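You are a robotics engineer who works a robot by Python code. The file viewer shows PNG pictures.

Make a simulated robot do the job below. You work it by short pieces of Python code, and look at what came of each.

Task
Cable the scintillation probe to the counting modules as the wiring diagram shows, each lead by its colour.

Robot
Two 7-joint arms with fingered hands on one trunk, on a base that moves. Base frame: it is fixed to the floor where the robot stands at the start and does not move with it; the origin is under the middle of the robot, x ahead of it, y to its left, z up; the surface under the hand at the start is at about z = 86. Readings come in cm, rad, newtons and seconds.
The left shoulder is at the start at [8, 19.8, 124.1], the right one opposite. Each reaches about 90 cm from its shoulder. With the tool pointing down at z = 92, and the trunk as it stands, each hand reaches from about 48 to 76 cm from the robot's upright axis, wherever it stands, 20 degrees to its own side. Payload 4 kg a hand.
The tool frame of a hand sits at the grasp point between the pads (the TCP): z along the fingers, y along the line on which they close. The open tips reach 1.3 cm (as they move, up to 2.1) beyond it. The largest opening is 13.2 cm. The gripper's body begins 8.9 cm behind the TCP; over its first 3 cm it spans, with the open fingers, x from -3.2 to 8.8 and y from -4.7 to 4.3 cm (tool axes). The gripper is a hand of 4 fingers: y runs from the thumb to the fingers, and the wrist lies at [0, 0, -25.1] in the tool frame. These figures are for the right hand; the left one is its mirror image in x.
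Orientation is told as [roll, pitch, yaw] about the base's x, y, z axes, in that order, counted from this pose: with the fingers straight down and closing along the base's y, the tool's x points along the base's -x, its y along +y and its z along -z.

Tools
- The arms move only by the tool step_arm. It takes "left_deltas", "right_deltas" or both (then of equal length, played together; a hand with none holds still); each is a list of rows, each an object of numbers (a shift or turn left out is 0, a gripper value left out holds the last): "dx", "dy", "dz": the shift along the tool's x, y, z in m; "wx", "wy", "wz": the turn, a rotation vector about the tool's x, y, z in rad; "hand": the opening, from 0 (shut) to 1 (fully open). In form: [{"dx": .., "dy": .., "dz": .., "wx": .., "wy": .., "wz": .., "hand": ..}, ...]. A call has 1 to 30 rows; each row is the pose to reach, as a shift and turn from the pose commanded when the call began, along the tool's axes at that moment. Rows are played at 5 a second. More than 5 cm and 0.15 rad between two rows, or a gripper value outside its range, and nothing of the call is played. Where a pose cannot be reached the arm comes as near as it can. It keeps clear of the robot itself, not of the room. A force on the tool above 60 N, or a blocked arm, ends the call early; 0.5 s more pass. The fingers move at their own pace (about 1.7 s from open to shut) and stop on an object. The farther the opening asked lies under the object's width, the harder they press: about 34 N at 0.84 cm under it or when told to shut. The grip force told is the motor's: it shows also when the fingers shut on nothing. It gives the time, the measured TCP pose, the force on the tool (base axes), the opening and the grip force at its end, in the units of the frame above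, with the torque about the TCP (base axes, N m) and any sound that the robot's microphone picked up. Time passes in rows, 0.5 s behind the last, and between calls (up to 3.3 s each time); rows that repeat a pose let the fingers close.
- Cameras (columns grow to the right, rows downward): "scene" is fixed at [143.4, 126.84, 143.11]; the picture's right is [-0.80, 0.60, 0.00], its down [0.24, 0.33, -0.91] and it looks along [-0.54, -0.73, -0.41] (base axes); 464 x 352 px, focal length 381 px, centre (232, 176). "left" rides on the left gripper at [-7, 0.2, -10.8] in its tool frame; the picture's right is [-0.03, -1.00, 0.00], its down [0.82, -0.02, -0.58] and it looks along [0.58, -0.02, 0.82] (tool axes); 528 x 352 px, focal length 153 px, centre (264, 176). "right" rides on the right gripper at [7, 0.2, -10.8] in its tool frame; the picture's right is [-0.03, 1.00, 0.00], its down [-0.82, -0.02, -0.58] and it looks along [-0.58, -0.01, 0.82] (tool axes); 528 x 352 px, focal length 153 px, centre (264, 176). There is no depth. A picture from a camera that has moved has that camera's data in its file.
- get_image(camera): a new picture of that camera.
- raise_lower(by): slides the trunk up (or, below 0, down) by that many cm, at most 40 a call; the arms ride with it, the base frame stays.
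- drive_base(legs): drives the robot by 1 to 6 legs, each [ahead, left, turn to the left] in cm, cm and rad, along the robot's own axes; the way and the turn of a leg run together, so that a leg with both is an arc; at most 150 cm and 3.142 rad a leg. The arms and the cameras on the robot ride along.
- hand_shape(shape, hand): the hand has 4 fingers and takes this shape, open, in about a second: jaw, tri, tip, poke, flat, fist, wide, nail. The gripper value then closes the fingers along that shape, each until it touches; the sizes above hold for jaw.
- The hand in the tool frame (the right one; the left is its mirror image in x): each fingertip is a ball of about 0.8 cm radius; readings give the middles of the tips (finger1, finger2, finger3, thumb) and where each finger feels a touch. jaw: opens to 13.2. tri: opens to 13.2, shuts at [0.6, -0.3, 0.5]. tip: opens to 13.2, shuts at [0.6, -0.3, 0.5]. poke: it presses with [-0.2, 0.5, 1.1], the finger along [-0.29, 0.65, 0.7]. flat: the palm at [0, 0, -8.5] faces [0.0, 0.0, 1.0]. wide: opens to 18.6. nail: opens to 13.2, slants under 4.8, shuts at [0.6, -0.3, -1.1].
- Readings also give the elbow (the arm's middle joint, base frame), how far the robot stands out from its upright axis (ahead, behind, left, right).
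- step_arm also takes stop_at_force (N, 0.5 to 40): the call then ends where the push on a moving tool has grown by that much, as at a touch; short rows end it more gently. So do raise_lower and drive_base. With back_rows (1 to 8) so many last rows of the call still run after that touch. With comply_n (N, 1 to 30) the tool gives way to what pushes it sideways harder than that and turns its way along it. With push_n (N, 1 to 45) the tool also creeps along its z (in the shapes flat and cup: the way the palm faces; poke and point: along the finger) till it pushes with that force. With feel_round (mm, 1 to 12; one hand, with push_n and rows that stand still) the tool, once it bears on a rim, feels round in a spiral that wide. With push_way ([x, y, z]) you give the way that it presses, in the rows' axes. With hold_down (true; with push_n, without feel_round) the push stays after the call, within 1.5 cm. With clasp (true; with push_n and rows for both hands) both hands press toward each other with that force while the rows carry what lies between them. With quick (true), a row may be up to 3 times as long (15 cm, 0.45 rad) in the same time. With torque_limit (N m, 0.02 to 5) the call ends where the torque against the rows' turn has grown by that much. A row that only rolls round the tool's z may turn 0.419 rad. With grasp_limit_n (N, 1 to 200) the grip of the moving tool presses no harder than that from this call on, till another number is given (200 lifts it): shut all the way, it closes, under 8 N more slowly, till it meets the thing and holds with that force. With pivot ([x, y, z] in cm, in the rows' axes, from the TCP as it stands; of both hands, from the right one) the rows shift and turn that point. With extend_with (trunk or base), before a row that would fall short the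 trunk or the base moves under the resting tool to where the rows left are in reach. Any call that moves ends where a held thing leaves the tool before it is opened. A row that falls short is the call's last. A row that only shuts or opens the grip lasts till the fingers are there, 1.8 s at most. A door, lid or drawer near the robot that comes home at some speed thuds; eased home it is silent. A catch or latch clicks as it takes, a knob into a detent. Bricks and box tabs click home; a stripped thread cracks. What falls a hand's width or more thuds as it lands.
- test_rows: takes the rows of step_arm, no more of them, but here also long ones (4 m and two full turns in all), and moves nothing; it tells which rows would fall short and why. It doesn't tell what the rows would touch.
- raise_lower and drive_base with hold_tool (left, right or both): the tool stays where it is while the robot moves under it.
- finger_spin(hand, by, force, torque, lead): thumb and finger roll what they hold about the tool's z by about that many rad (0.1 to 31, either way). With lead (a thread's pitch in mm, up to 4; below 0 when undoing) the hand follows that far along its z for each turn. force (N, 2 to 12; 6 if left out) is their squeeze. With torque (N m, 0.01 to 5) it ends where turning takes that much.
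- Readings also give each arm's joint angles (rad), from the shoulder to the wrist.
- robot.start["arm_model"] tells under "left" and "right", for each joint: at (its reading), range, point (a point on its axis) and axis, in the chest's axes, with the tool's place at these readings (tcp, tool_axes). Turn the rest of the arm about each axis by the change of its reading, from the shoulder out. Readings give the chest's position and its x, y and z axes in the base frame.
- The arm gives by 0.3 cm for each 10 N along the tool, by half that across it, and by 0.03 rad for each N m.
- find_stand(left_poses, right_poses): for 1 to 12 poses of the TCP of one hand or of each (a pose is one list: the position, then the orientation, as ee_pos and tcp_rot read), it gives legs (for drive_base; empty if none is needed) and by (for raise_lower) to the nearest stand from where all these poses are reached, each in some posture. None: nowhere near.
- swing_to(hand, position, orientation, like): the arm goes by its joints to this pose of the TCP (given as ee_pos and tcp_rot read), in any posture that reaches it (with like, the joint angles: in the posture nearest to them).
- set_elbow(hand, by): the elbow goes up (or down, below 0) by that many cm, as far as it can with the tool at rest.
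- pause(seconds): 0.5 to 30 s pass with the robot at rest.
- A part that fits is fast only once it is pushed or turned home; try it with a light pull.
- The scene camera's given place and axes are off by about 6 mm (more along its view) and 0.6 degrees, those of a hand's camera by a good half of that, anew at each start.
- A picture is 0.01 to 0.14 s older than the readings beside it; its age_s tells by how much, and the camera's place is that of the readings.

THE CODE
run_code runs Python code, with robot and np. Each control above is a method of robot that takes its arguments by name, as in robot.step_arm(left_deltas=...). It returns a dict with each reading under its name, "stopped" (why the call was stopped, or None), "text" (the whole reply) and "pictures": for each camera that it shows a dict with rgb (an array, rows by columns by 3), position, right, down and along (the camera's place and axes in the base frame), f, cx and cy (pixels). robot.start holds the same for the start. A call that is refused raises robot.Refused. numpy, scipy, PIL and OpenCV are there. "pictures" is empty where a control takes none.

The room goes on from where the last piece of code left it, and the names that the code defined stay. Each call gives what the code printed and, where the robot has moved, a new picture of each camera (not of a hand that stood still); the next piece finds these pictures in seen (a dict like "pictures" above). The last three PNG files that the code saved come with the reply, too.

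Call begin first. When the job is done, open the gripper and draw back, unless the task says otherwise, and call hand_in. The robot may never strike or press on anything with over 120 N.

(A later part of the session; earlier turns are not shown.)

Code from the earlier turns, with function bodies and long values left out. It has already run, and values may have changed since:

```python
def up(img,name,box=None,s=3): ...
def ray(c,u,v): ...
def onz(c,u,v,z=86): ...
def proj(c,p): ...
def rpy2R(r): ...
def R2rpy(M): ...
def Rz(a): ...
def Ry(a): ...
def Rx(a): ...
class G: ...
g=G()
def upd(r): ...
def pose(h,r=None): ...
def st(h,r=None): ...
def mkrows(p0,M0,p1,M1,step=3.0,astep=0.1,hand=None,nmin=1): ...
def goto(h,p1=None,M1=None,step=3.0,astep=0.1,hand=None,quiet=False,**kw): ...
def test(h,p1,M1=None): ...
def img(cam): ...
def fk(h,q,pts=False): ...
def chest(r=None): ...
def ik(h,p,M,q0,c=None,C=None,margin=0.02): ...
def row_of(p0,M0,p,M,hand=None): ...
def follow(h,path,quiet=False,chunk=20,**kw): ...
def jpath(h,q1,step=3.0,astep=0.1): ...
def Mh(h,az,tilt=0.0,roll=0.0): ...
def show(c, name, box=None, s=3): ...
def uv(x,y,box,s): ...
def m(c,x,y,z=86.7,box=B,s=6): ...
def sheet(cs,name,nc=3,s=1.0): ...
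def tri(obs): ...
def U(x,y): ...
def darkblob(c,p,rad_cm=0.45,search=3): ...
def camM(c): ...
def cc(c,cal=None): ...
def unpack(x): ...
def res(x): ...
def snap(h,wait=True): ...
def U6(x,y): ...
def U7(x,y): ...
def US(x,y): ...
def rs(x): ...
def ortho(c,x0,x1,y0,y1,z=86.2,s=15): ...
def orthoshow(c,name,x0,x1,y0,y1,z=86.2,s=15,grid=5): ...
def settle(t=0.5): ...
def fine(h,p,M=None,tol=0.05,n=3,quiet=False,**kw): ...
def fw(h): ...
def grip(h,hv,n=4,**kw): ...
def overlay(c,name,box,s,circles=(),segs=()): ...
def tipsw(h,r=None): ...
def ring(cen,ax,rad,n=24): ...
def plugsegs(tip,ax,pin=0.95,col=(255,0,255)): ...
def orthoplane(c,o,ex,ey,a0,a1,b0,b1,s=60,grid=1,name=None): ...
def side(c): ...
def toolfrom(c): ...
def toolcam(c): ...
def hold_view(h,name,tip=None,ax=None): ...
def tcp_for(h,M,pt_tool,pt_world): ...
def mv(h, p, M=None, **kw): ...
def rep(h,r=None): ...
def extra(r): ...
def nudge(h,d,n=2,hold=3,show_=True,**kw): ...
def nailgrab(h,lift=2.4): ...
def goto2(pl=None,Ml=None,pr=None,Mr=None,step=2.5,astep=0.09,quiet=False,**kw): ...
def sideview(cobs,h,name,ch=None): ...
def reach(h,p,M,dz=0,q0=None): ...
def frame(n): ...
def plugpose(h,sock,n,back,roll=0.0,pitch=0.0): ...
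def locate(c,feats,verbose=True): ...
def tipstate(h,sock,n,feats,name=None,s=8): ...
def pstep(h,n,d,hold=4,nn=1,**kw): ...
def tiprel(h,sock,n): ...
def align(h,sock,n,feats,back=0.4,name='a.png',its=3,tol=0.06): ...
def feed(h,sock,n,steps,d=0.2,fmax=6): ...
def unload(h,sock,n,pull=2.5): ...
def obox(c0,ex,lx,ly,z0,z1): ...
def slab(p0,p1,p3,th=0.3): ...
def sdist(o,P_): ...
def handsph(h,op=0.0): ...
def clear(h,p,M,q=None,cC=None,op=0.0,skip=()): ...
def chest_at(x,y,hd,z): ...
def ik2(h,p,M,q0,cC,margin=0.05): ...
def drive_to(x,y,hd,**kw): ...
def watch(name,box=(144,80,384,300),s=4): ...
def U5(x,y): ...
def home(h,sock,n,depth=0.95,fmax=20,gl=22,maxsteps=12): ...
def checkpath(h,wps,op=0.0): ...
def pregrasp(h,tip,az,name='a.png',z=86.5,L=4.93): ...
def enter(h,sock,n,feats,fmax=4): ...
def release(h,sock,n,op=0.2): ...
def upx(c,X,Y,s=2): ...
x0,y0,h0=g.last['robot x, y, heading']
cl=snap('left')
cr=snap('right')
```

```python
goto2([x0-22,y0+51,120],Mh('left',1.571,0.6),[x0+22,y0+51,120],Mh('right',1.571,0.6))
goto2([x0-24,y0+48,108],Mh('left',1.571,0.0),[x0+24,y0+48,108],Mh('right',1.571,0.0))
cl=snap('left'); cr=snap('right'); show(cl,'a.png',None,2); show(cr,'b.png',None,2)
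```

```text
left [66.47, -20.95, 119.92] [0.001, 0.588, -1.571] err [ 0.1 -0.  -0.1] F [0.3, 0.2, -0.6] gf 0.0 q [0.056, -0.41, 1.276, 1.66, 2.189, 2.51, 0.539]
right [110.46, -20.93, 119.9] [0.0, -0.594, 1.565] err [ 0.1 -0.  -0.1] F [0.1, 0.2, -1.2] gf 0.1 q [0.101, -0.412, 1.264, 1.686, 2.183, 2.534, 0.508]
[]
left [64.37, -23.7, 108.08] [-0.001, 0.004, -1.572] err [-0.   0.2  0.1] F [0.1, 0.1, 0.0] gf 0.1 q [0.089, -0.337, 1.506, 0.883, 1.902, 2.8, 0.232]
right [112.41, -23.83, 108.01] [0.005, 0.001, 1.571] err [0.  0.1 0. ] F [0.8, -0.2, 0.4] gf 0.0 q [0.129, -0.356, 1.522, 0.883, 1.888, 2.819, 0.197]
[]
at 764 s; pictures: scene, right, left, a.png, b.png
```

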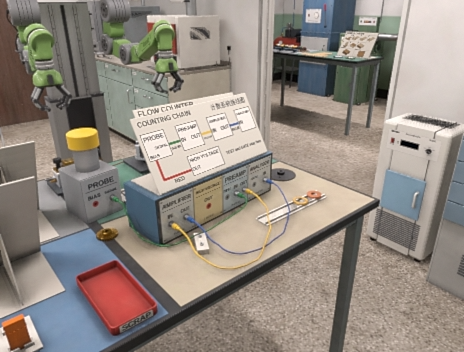

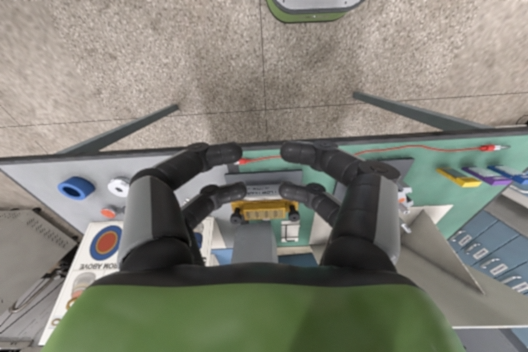

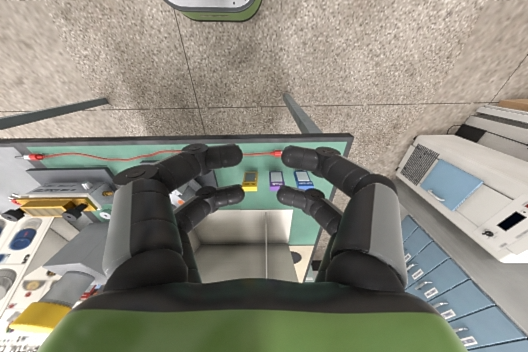

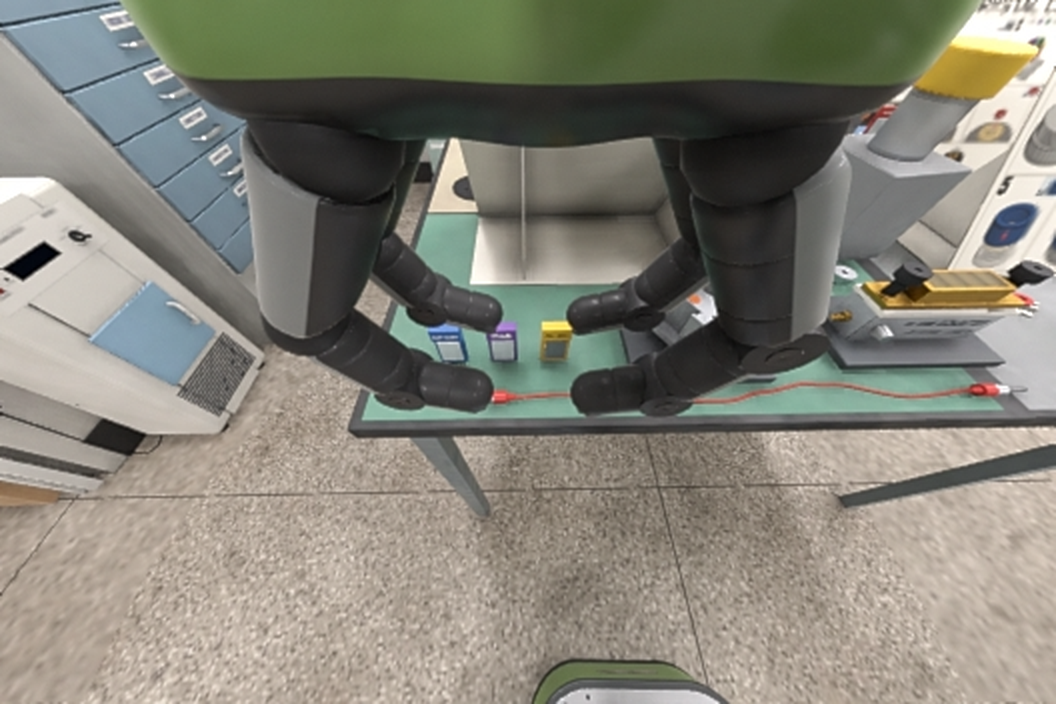

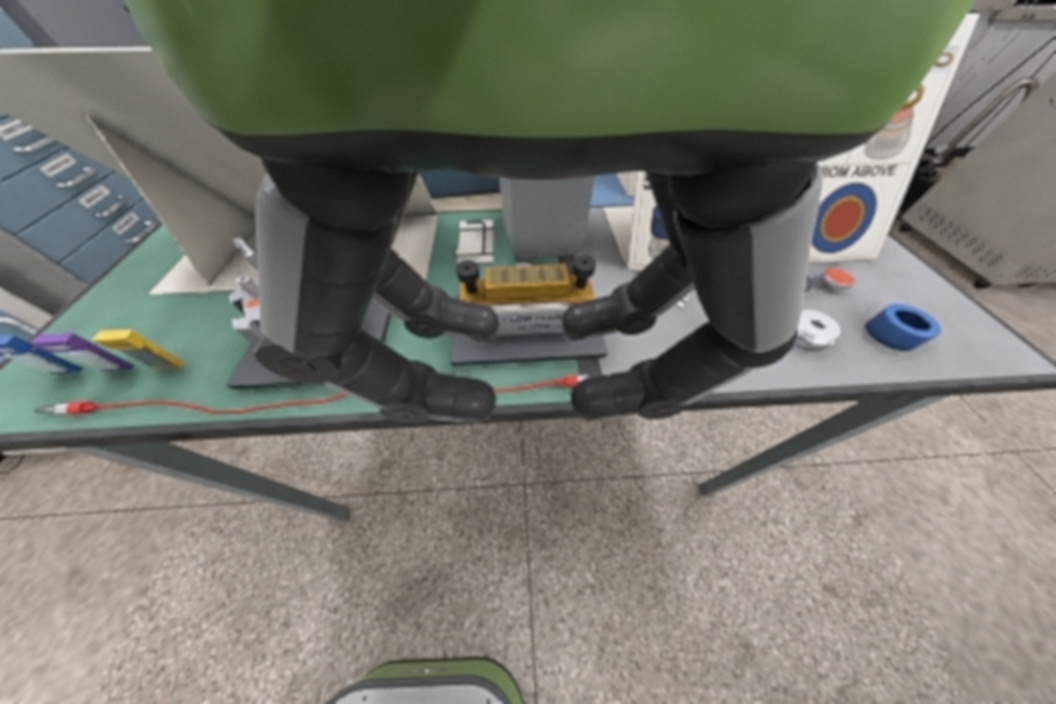

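```python
upd(robot.step_arm(left_deltas=[{'hand':0.6}]*5,right_deltas=[{'hand':0.6}]*5))
goto2([59.5,-20,97],Mh('left',1.571,0.0),[117,-20,97],Mh('right',1.571,0.0))
cl1=snap('left'); cr1=snap('right'); show(cl1,'a.png',None,2); show(cr1,'b.png',None,2)
```

```text
left [59.67, -19.97, 96.94] [0.0, -0.003, -1.572] err [ 0.2  0.  -0.1] F [0.4, -0.9, 0.4] gf 0.1 q [0.187, -0.077, 1.019, 0.916, 2.257, 2.365, 0.487]
right [117.27, -19.98, 97.12] [-0.001, 0.006, 1.571] err [0.3 0.  0.1] F [0.1, 0.3, 0.0] gf 0.0 q [0.222, -0.099, 1.065, 0.885, 2.258, 2.358, 0.478]
[]
at 768 s; pictures: scene, right, left, a.png, b.png
```

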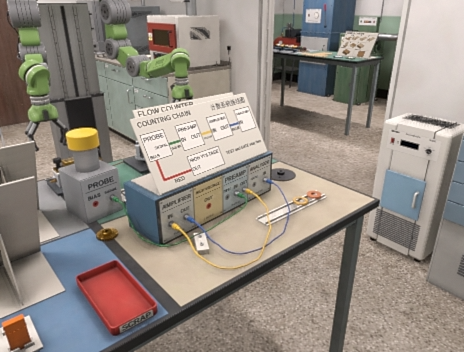

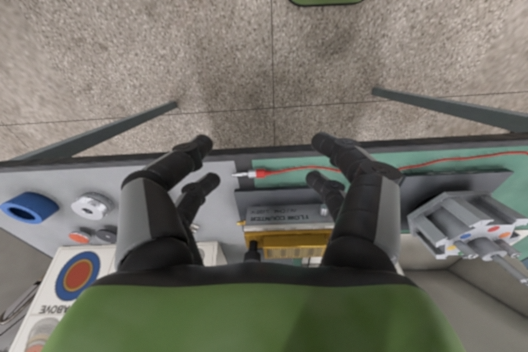

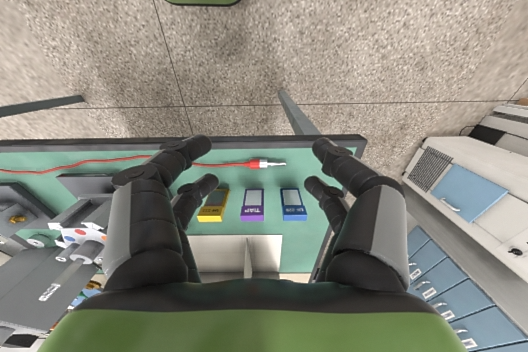

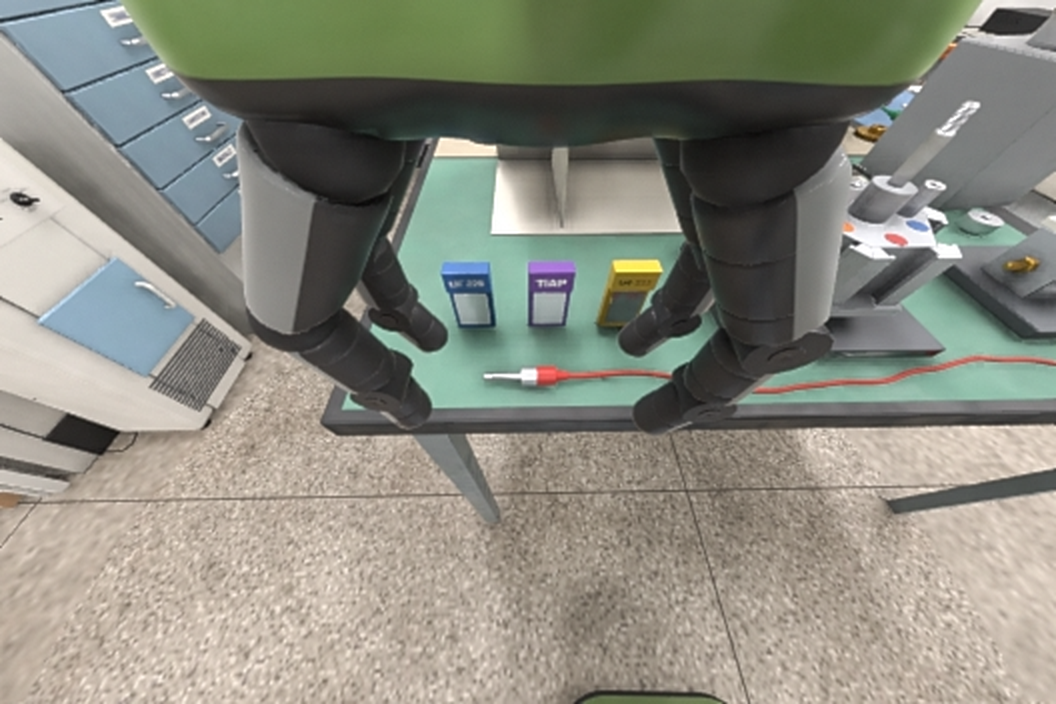

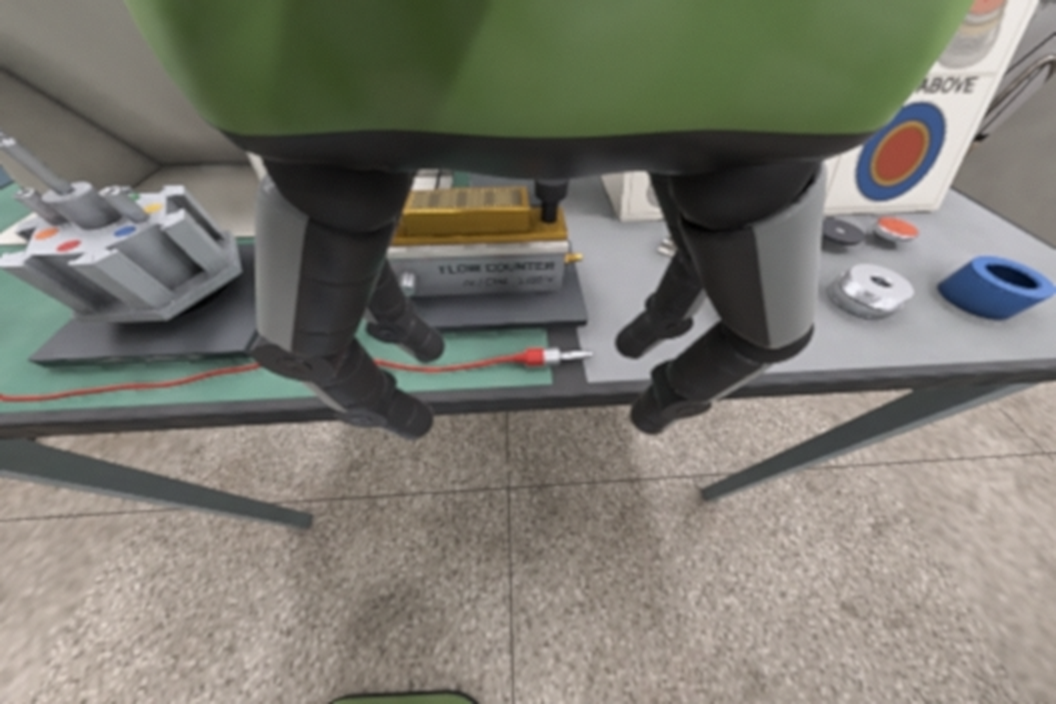

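```python
orthoshow(cl1,'a.png',48,74,-22,-4,z=86.6,s=42,grid=1)
orthoshow(cr1,'b.png',106,132,-22,-4,z=86.6,s=42,grid=1)
show(cl1,'c.png',(225,165,305,210),13)
```

```text
at 768 s; pictures: a.png, b.png, c.png
```

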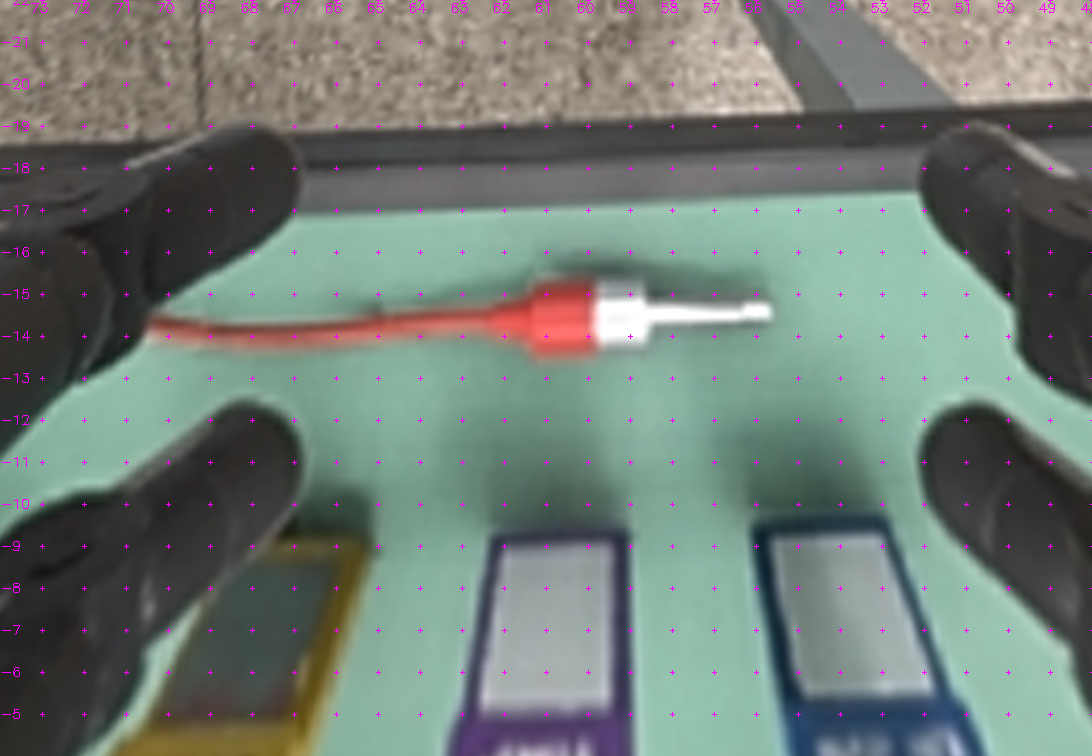

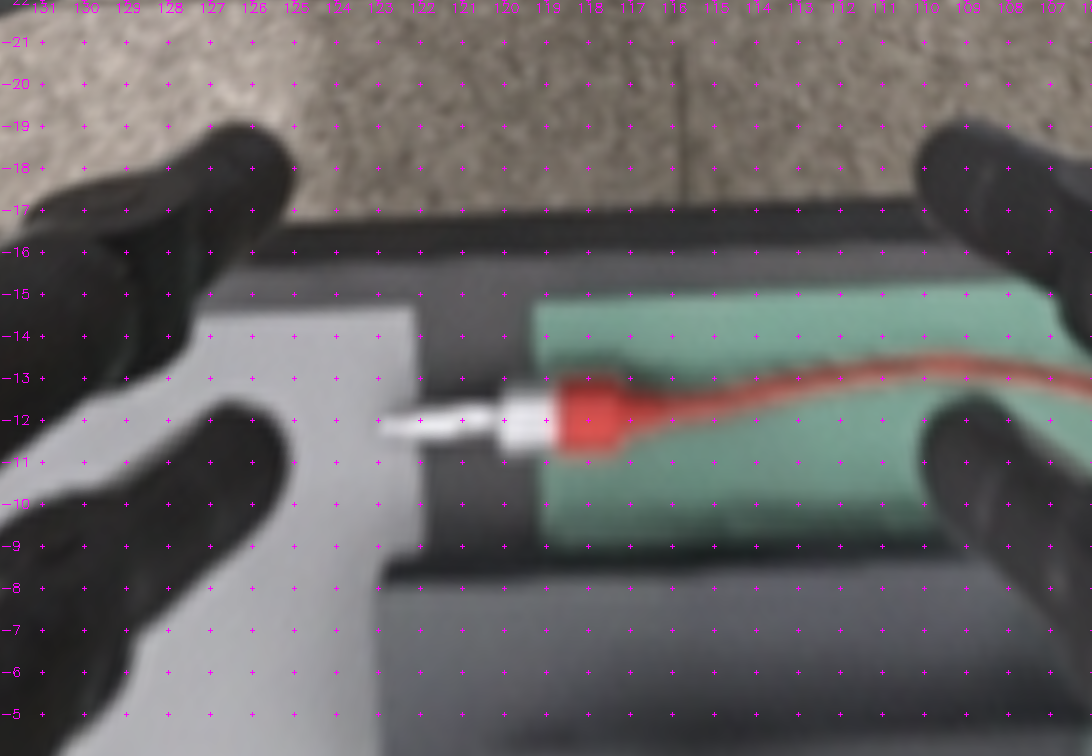

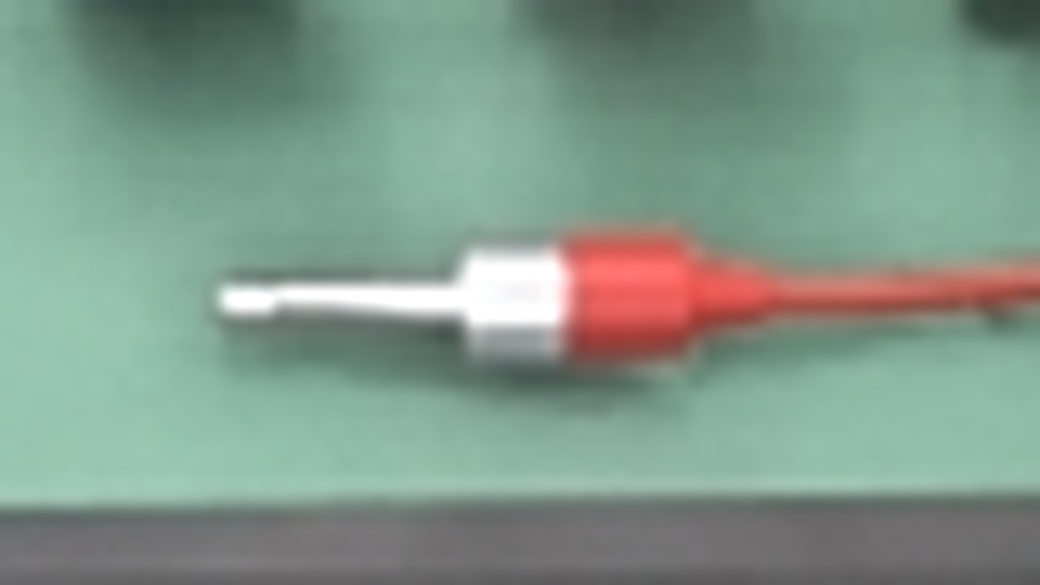

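```python
goto2([76,-20,99],Mh('left',1.571,0.0),[131,-19,99],Mh('right',1.571,0.0))
cl2=snap('left'); cr2=snap('right')
orthoshow(cl2,'a.png',58,98,-22,4,z=86.2,s=28,grid=2)
orthoshow(cr2,'b.png',112,152,-20,6,z=86.2,s=28,grid=2)
show(cl2,'c.png',(132,60,396,236),4)
```

```text
left [75.83, -19.74, 99.08] [-0.001, 0.0, -1.57] err [-0.2  0.3  0.1] F [0.6, 0.5, 0.5] gf 0.1 q [-0.178, -0.063, 1.014, 0.972, 2.166, 2.487, 0.763]
right [131.12, -19.1, 98.89] [-0.004, 0.001, 1.572] err [ 0.1 -0.1 -0.1] F [-0.3, 0.0, 0.3] gf 0.1 q [0.489, 0.164, 0.953, 0.707, 2.302, 2.295, 0.253]
[]
at 772 s; pictures: scene, right, left, a.png, b.png, c.png
```

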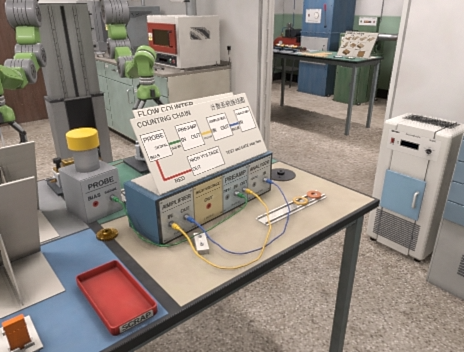

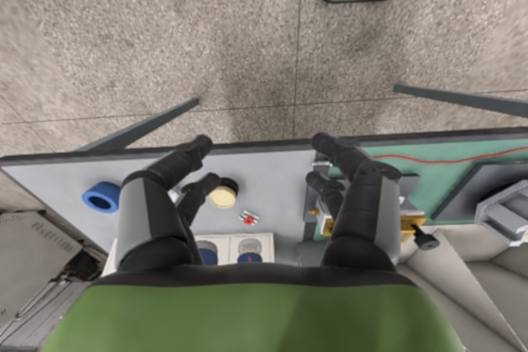

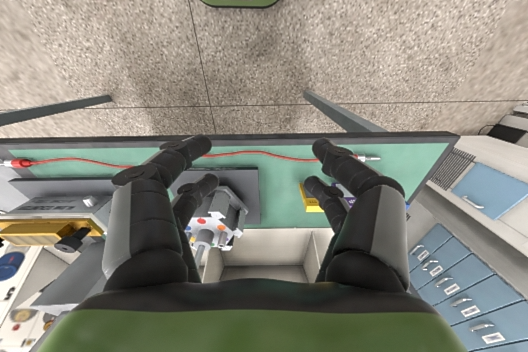

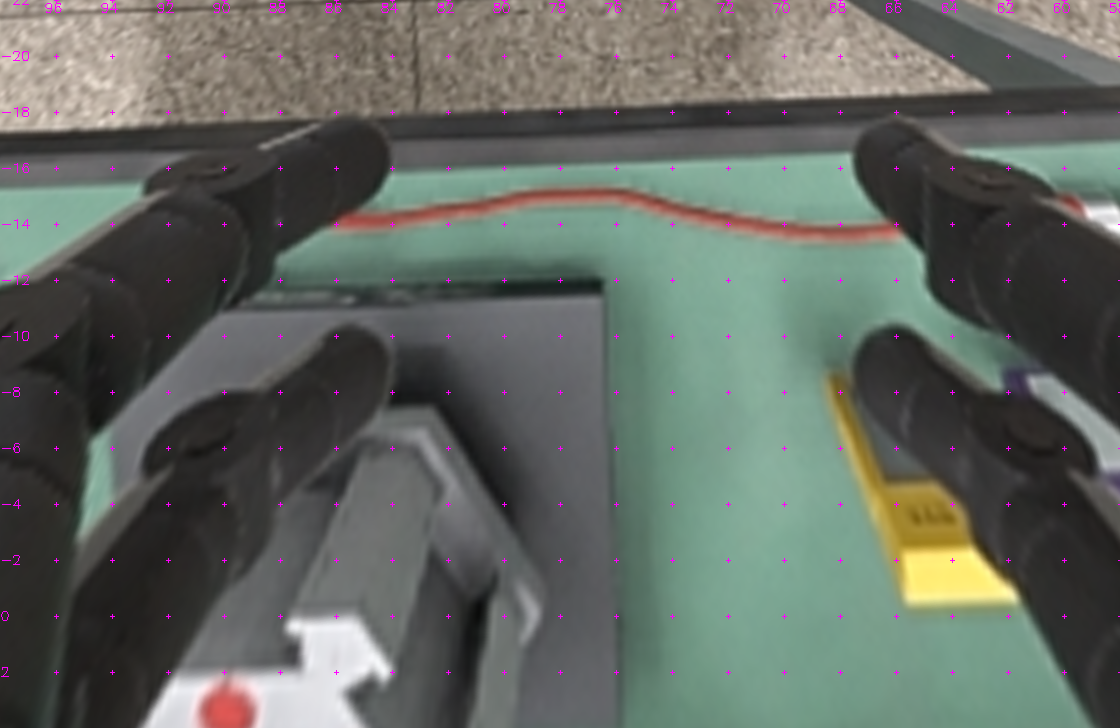

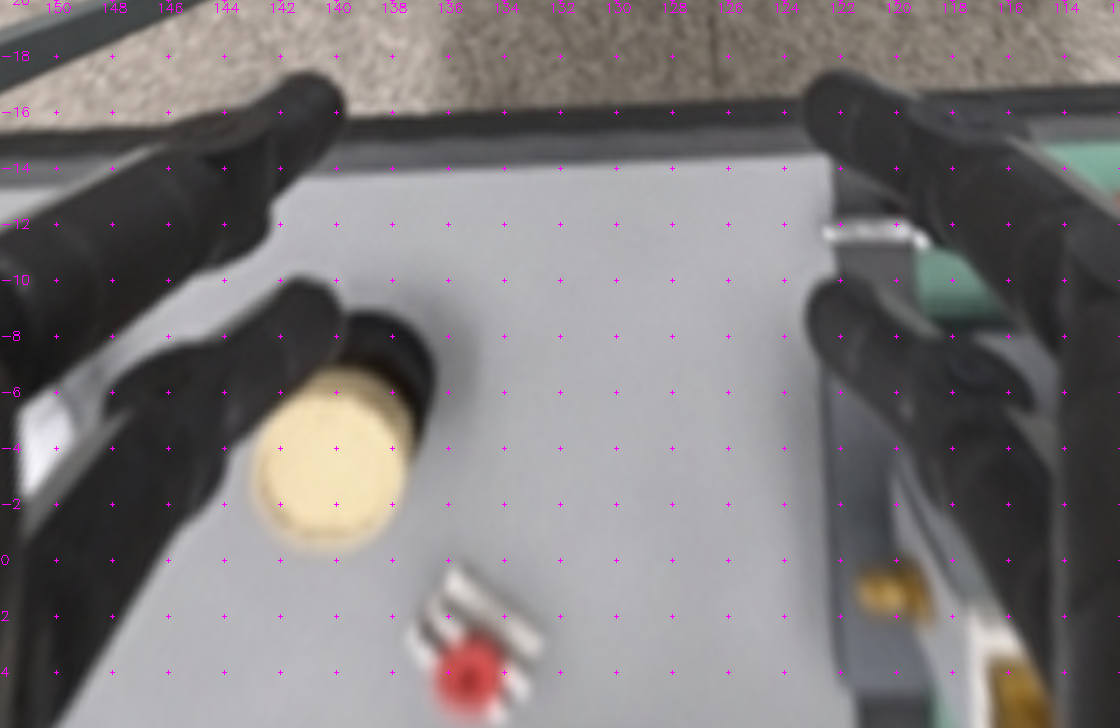

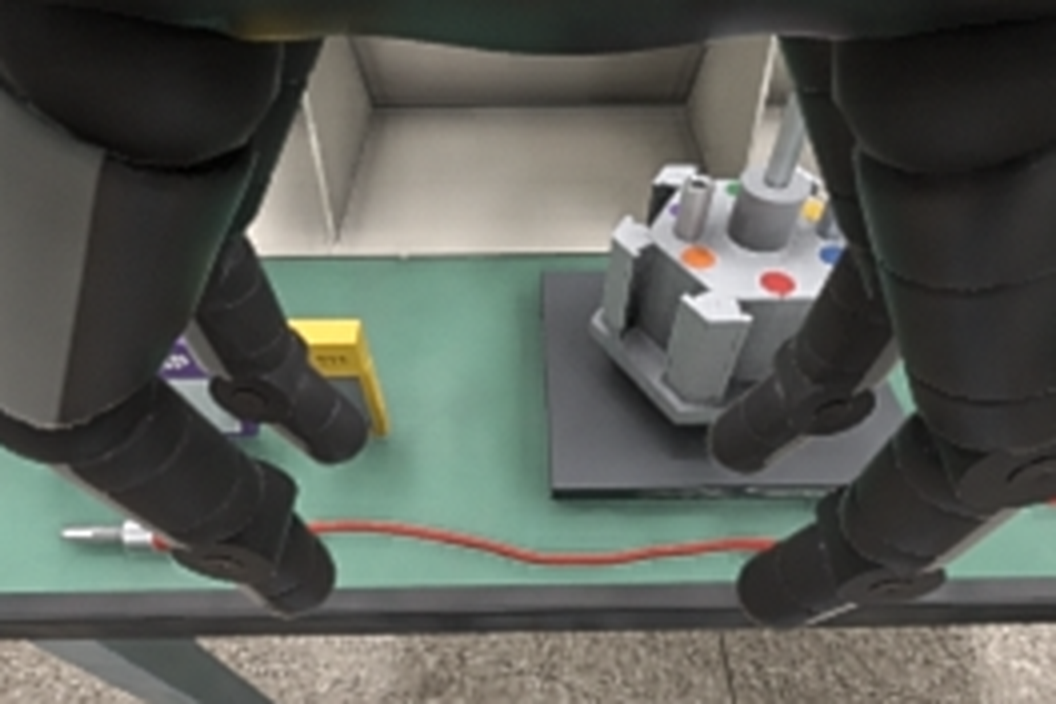

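```python
am=robot.start['arm_model']['right']; print([j['range'] for j in am['joints']] if 'joints' in am else am.keys())
for dz in (0,-6,-12):
    print(dz)
    for h,p,az in (('right',[116.2,-12.1,87.3],0),('right',[129,-10,86],0),('left',[62.4,-14.4,87.3],np.pi),('left',[72.5,-14.4,86],np.pi),('left',[116.2,-12.1,87.3],0)):
        print('  ',h,p,reach(h,np.array(p),Mh(h,az),dz))
```

```text
dict_keys(['at', 'range', 'point', 'axis', 'slides', 'tcp', 'tool_axes'])
0
   right [116.2, -12.1, 87.3] (array([0.17, 0.42, 0.42, 0.7 , 2.54, 1.88, 2.39]), np.float64(0.0))
   right [129, -10, 86] (array([ 0.38,  1.07, -0.18,  0.34,  2.72,  1.46,  2.35]), np.float64(0.0))
   left [62.4, -14.4, 87.3] (array([0.11, 0.33, 0.41, 0.87, 2.5 , 1.96, 2.37]), np.float64(0.0))
   left [72.5, -14.4, 86] (array([-0.09,  0.32,  0.43,  0.81,  2.53,  1.9 ,  2.61]), np.float64(0.0))
   left [116.2, -12.1, 87.3] (array([-0.75,  1.16, -0.21,  0.33,  2.78,  1.31,  0.37]), np.float64(8.99))
-6
   right [116.2, -12.1, 87.3] (array([0.17, 0.37, 0.54, 0.82, 2.4 , 2.13, 2.25]), np.float64(0.0))
   right [129, -10, 86] (array([0.38, 0.73, 0.27, 0.53, 2.55, 1.85, 2.18]), np.float64(0.0))
   left [62.4, -14.4, 87.3] (array([0.11, 0.31, 0.46, 1.01, 2.34, 2.24, 2.21]), np.float64(0.0))
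   left [72.5, -14.4, 86] (array([-0.09,  0.35,  0.33,  1.09,  2.35,  2.23,  2.42]), np.float64(0.0))
   left [116.2, -12.1, 87.3] (array([-0.75,  1.25, -0.21,  0.33,  2.73,  1.44,  0.33]), np.float64(7.25))
-12
   right [116.2, -12.1, 87.3] (array([0.16, 0.37, 0.61, 0.89, 2.23, 2.4 , 2.08]), np.float64(0.0))
   right [129, -10, 86] (array([0.38, 0.67, 0.41, 0.63, 2.42, 2.11, 2.05]), np.float64(0.0))
   left [62.4, -14.4, 87.3] (array([0.12, 0.28, 0.64, 1.  , 2.17, 2.49, 2.04]), np.float64(0.0))
   left [72.5, -14.4, 86] (array([-0.09,  0.29,  0.58,  1.04,  2.19,  2.46,  2.27]), np.float64(0.0))
   left [116.2, -12.1, 87.3] (array([-0.75,  1.33, -0.21,  0.33,  2.68,  1.58,  0.27]), np.float64(5.92))
at 772 s; pictures: none, as the robot has not moved
```

```python
print(am['range'])
goto2([70,-20,104],None,[120,-17,104],None,quiet=True)
r=upd(robot.raise_lower(by=-5)); print(r['chest position'])
goto('right',[117,-15,100],Mh('right',0.0))
upd(robot.hand_shape(shape='jaw',hand='right'))
grip('right',0.2)
goto('right',[116.2,-12.1,94],Mh('right',0.0),step=1.5,stop_at_force=4)
c=snap('right'); show(c,'a.png',None,2)
```

```text
[[-1.8675, 1.8675], [-1.15192, 2.16421], [-0.45379, 1.65806], [0.03491, 2.56563], [-2.86234, 2.86234], [-2.86234, 2.86234], [-3.00197, 3.00197]]
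[88.25, -71.54, 135.97]
right t 778.6 p [116.96, -15.17, 99.93] rot [0.005, 0.004, 0.003] F [0.1, -0.2, -1.0] T [0.01, 0.0, 0.01] gap 7.96 gf 0.0 stop None
  err [-0.04 -0.17 -0.07] 0.007 q [0.195, 0.192, 0.883, 0.922, 2.049, 2.639, 1.857]
right t 782.4 p [117.01, -15.18, 99.97] rot [0.005, 0.002, 0.003] F [0.3, 0.6, -0.9] T [0.04, -0.03, 0.03] gap 2.56 gf 0.0 stop None
  tips [[1.87, 2.12, 0.55], [-1.79, 2.12, 0.48], [-1.76, -2.1, 0.48], [1.85, -2.14, 0.47]] []
right t 785.6 p [116.16, -12.09, 93.98] rot [-0.004, -0.002, -0.004] F [-0.8, 0.5, 0.2] T [-0.02, 0.0, 0.01] gap 2.56 gf 0.0 stop None
  err [-0.04  0.01 -0.02] 0.006 q [0.168, 0.374, 0.546, 0.932, 2.262, 2.354, 2.108]
at 786 s; pictures: scene, right, left, a.png
```

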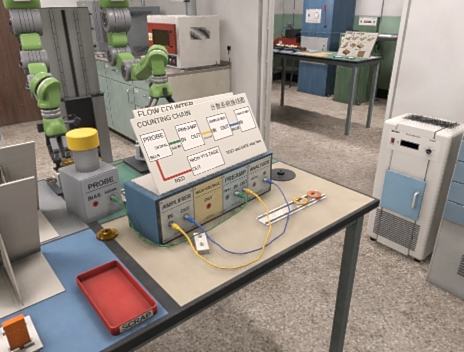

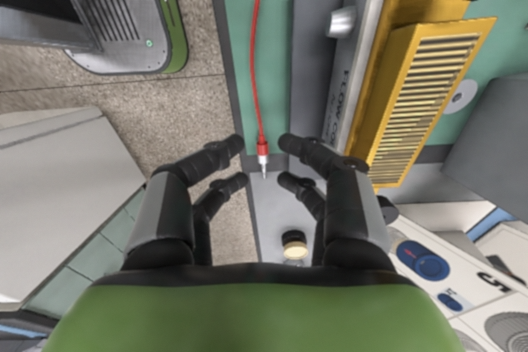

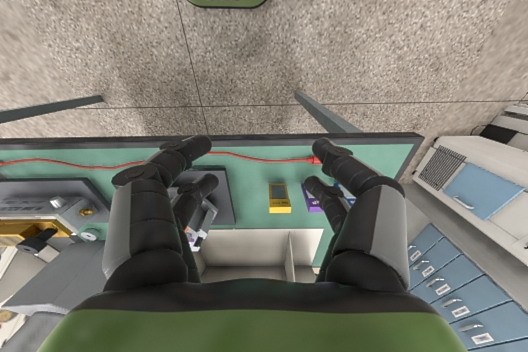

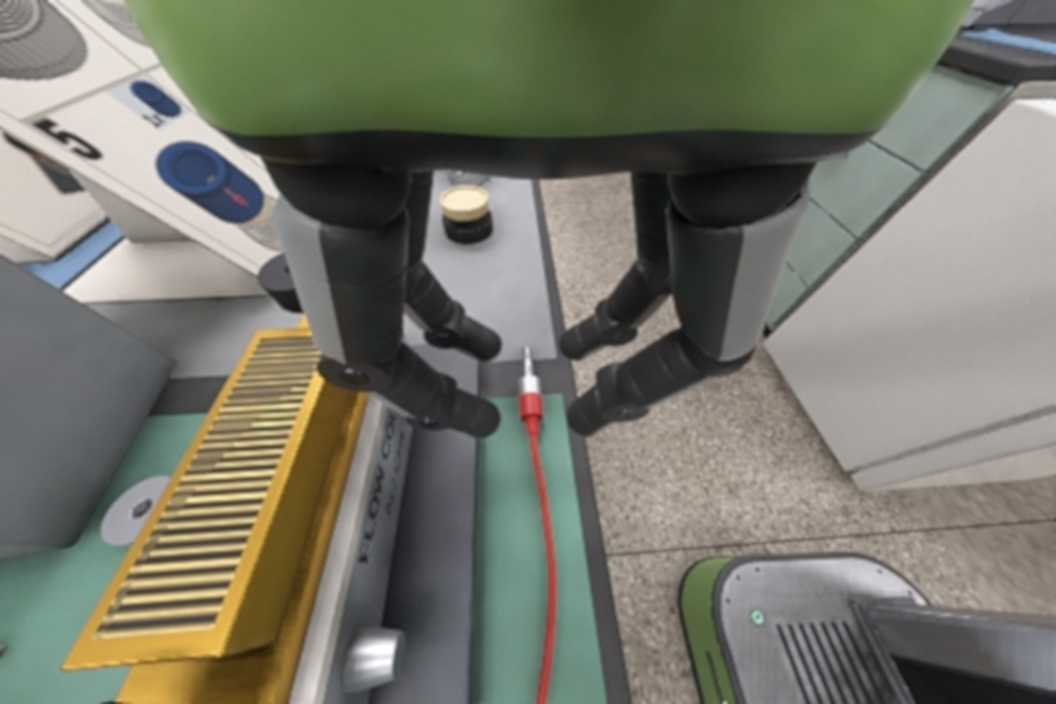

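```python
def redsegs(tip,ax,col=(255,0,255),pin=2.9):
    tip=np.array(tip,float); ax=np.array(ax,float)/np.linalg.norm(ax); f=tip-pin*ax
    return [(ring(f,ax,0.72),col),(ring(f-1.25*ax,ax,0.85),col),(ring(f-2.75*ax,ax,0.85),col),(ring(f-3.75*ax,ax,0.28),col),([tip,f],col)]
orthoshow(c,'a.png',108,128,-18,-2,z=87.0,s=50,grid=1)
# triangulate plug marks from two views
print(c['position'],cr1['position'])
show(c,'b.png',(224,160,304,240),12)
show(cr1,'c.png',(230,155,310,200),12)
```

```text
[109.22183049 -11.82123276 104.81065062] [117.01087847 -26.92778582 108.08019692]
at 786 s; pictures: a.png, b.png, c.png
```

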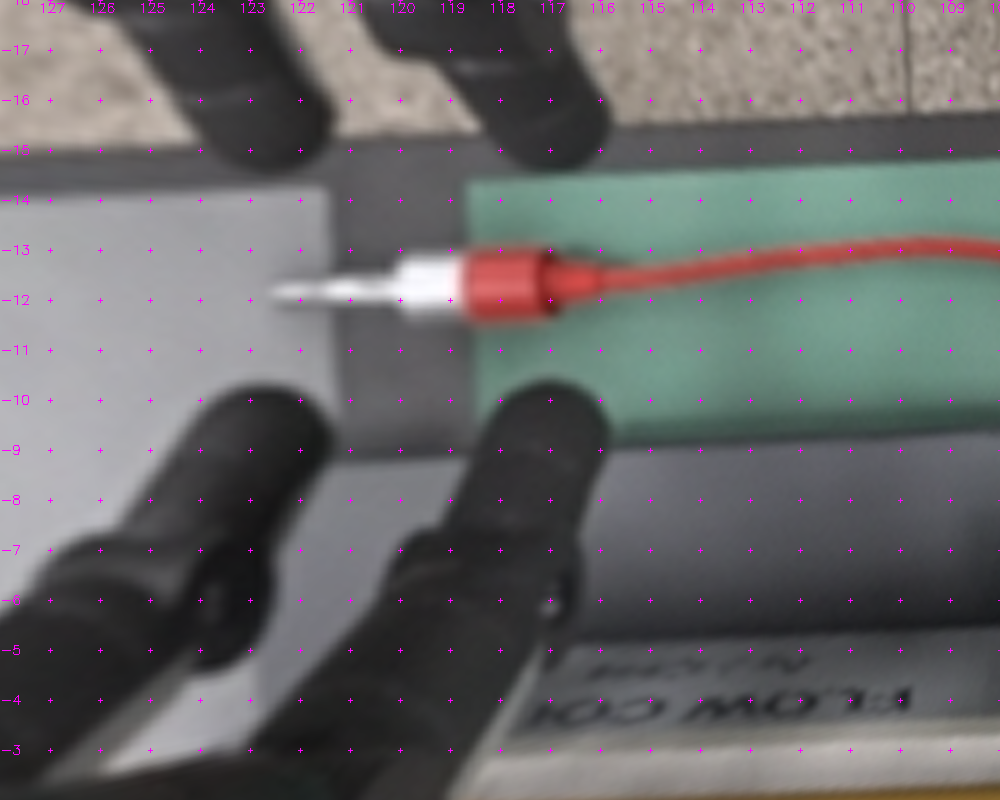

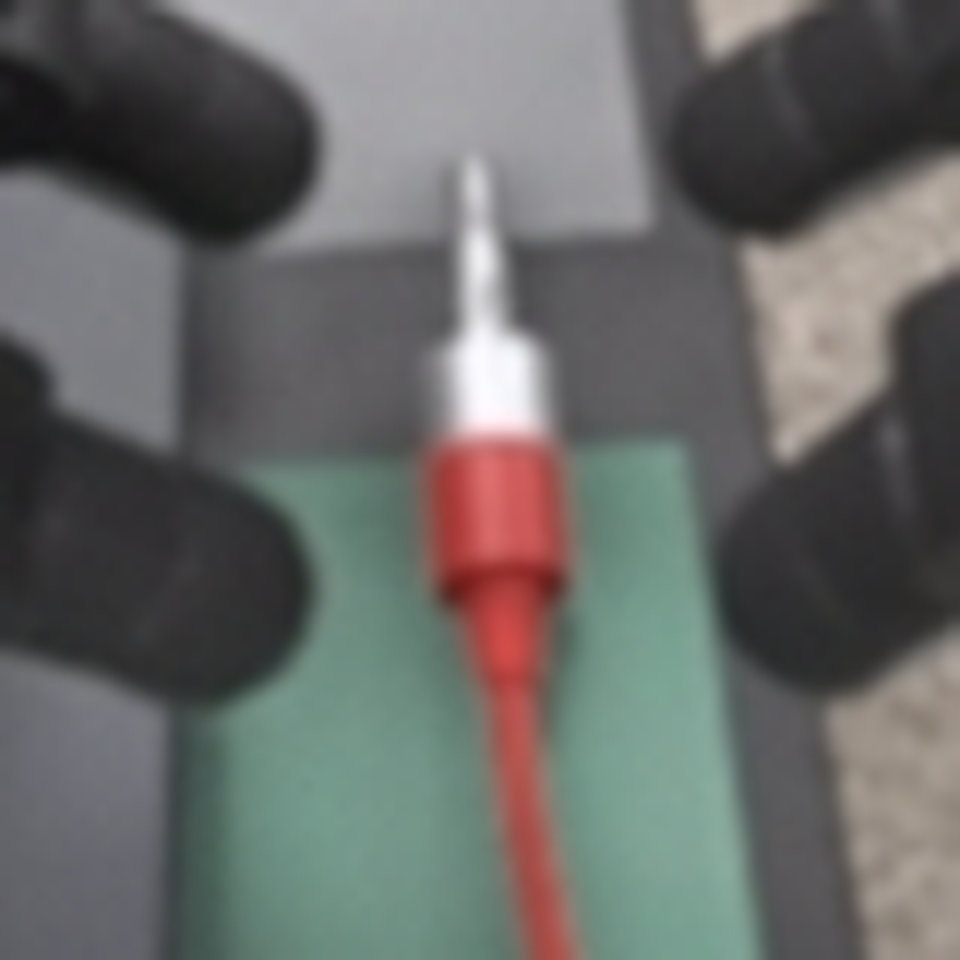

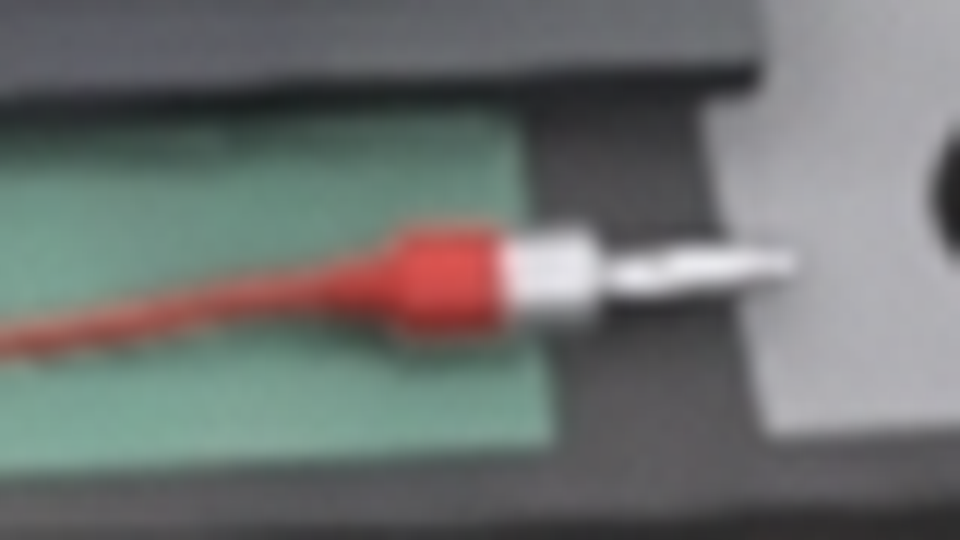

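```python
grip('right',0.175)
M=Mh('right',0.03,0.0,0.1)
goto('right',[116.1,-12.4,90],M,step=1.2,stop_at_force=3)
r=mv('right',[116.1,-12.38,87.75],M,step=0.5,stop_at_force=2.5); rep('right'); print(extra(r))
c=snap('right'); print(toolfrom(c)[0].round(2))
overlay(c,'a.png',(184,110,344,260),7,[],redsegs([122.8,-12.15,86.85],[1,0.03,0]))
```

```text
right t 787.1 p [116.1, -12.06, 93.91] rot [-0.004, -0.002, -0.002] F [0.8, -0.3, 0.5] T [0.0, 0.01, -0.01] gap 2.34 gf 0.0 stop None
  tips [[1.77, 1.9, 0.47], [-1.83, 1.95, 0.5], [-1.79, -1.96, 0.46], [1.77, -1.87, 0.52]] []
right t 789.1 p [116.04, -12.37, 90.03] rot [0.1, 0.002, 0.03] F [0.1, -0.5, -0.4] T [0.01, -0.02, 0.0] gap 2.34 gf 0.1 stop None
  err [-0.06  0.03  0.03] 0.002 q [0.18, 0.283, 0.468, 1.07, 2.428, 2.133, 2.211]
right t 791.1 [115.94, -12.45, 87.69] [0.103, -0.001, 0.03] F [0.7, 0.6, 0.3] T [-0.01, -0.02, 0.0] gap 2.34 gf 0.1 
   tips [[1.77, 1.9, 0.47], [-1.83, 1.95, 0.5], [-1.79, -1.96, 0.46], [1.77, -1.87, 0.52]] None []
[]
[116.11 -12.48  87.6 ]
at 792 s; pictures: scene, right, a.png
```

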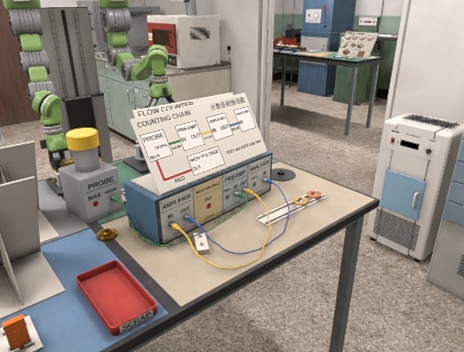

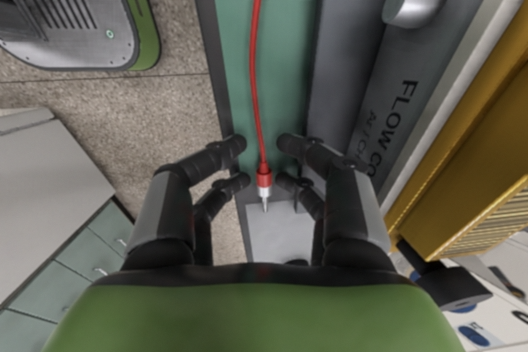

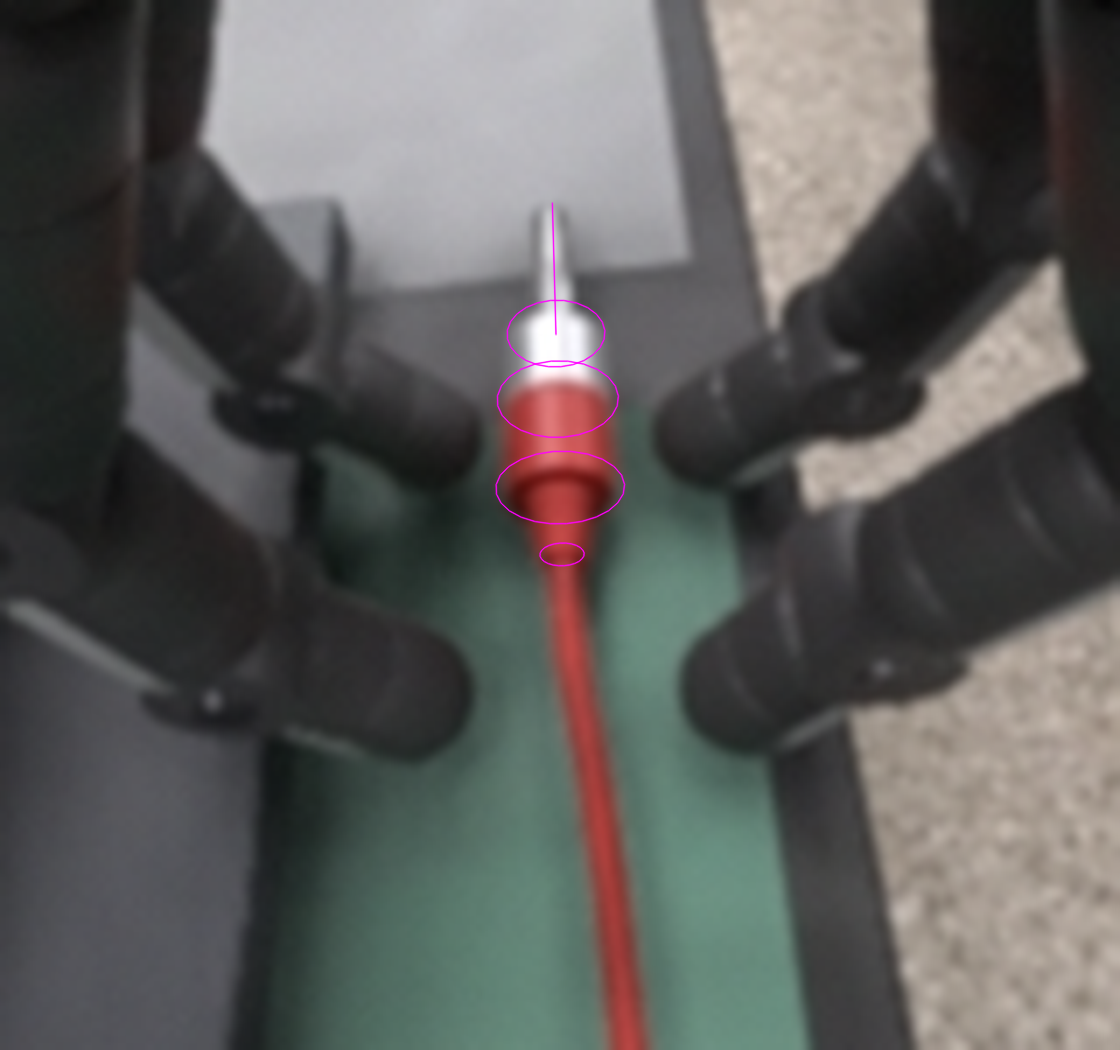

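```python
r=nudge('right',[0,0.1,-0.25],n=2,hold=3,stop_at_force=2)
upd(robot.step_arm(right_deltas=[{'hand':0.0}]*8,grasp_limit_n=4)); rep('right')
c=snap('right'); print(toolfrom(c)[0].round(2))
overlay(c,'a.png',(184,110,344,260),7,[],[])
```

```text
right [115.97, -12.39, 87.78] F [-1.57, -0.98, 3.42] T [-0.05, 0.05, -0.04] gap 2.22 [None, None, None, [1.86, -2.24, 1.47]] ["stopped in row 4 (right hand): the force on the tool changed by as much as was asked; the commanded pose now lies on the row's line, as far along as the tool got"]
right t 795.4 [115.98, -12.39, 87.76] [0.104, -0.004, 0.029] F [0.14, -0.1, 0.95] T [-0.01, -0.02, 0.02] gap 0.0 gf 4.3 
   tips [[1.73, 0.84, 0.74], [-1.83, 1.4, 0.51], [-1.81, -1.22, 0.44], [1.97, -0.46, 0.57]] [None, [-1.85, 0.74, 0.56], [-1.9, -0.59, 0.69], None] []
[116.22 -12.27  87.74]
at 796 s; pictures: scene, right, a.png
```

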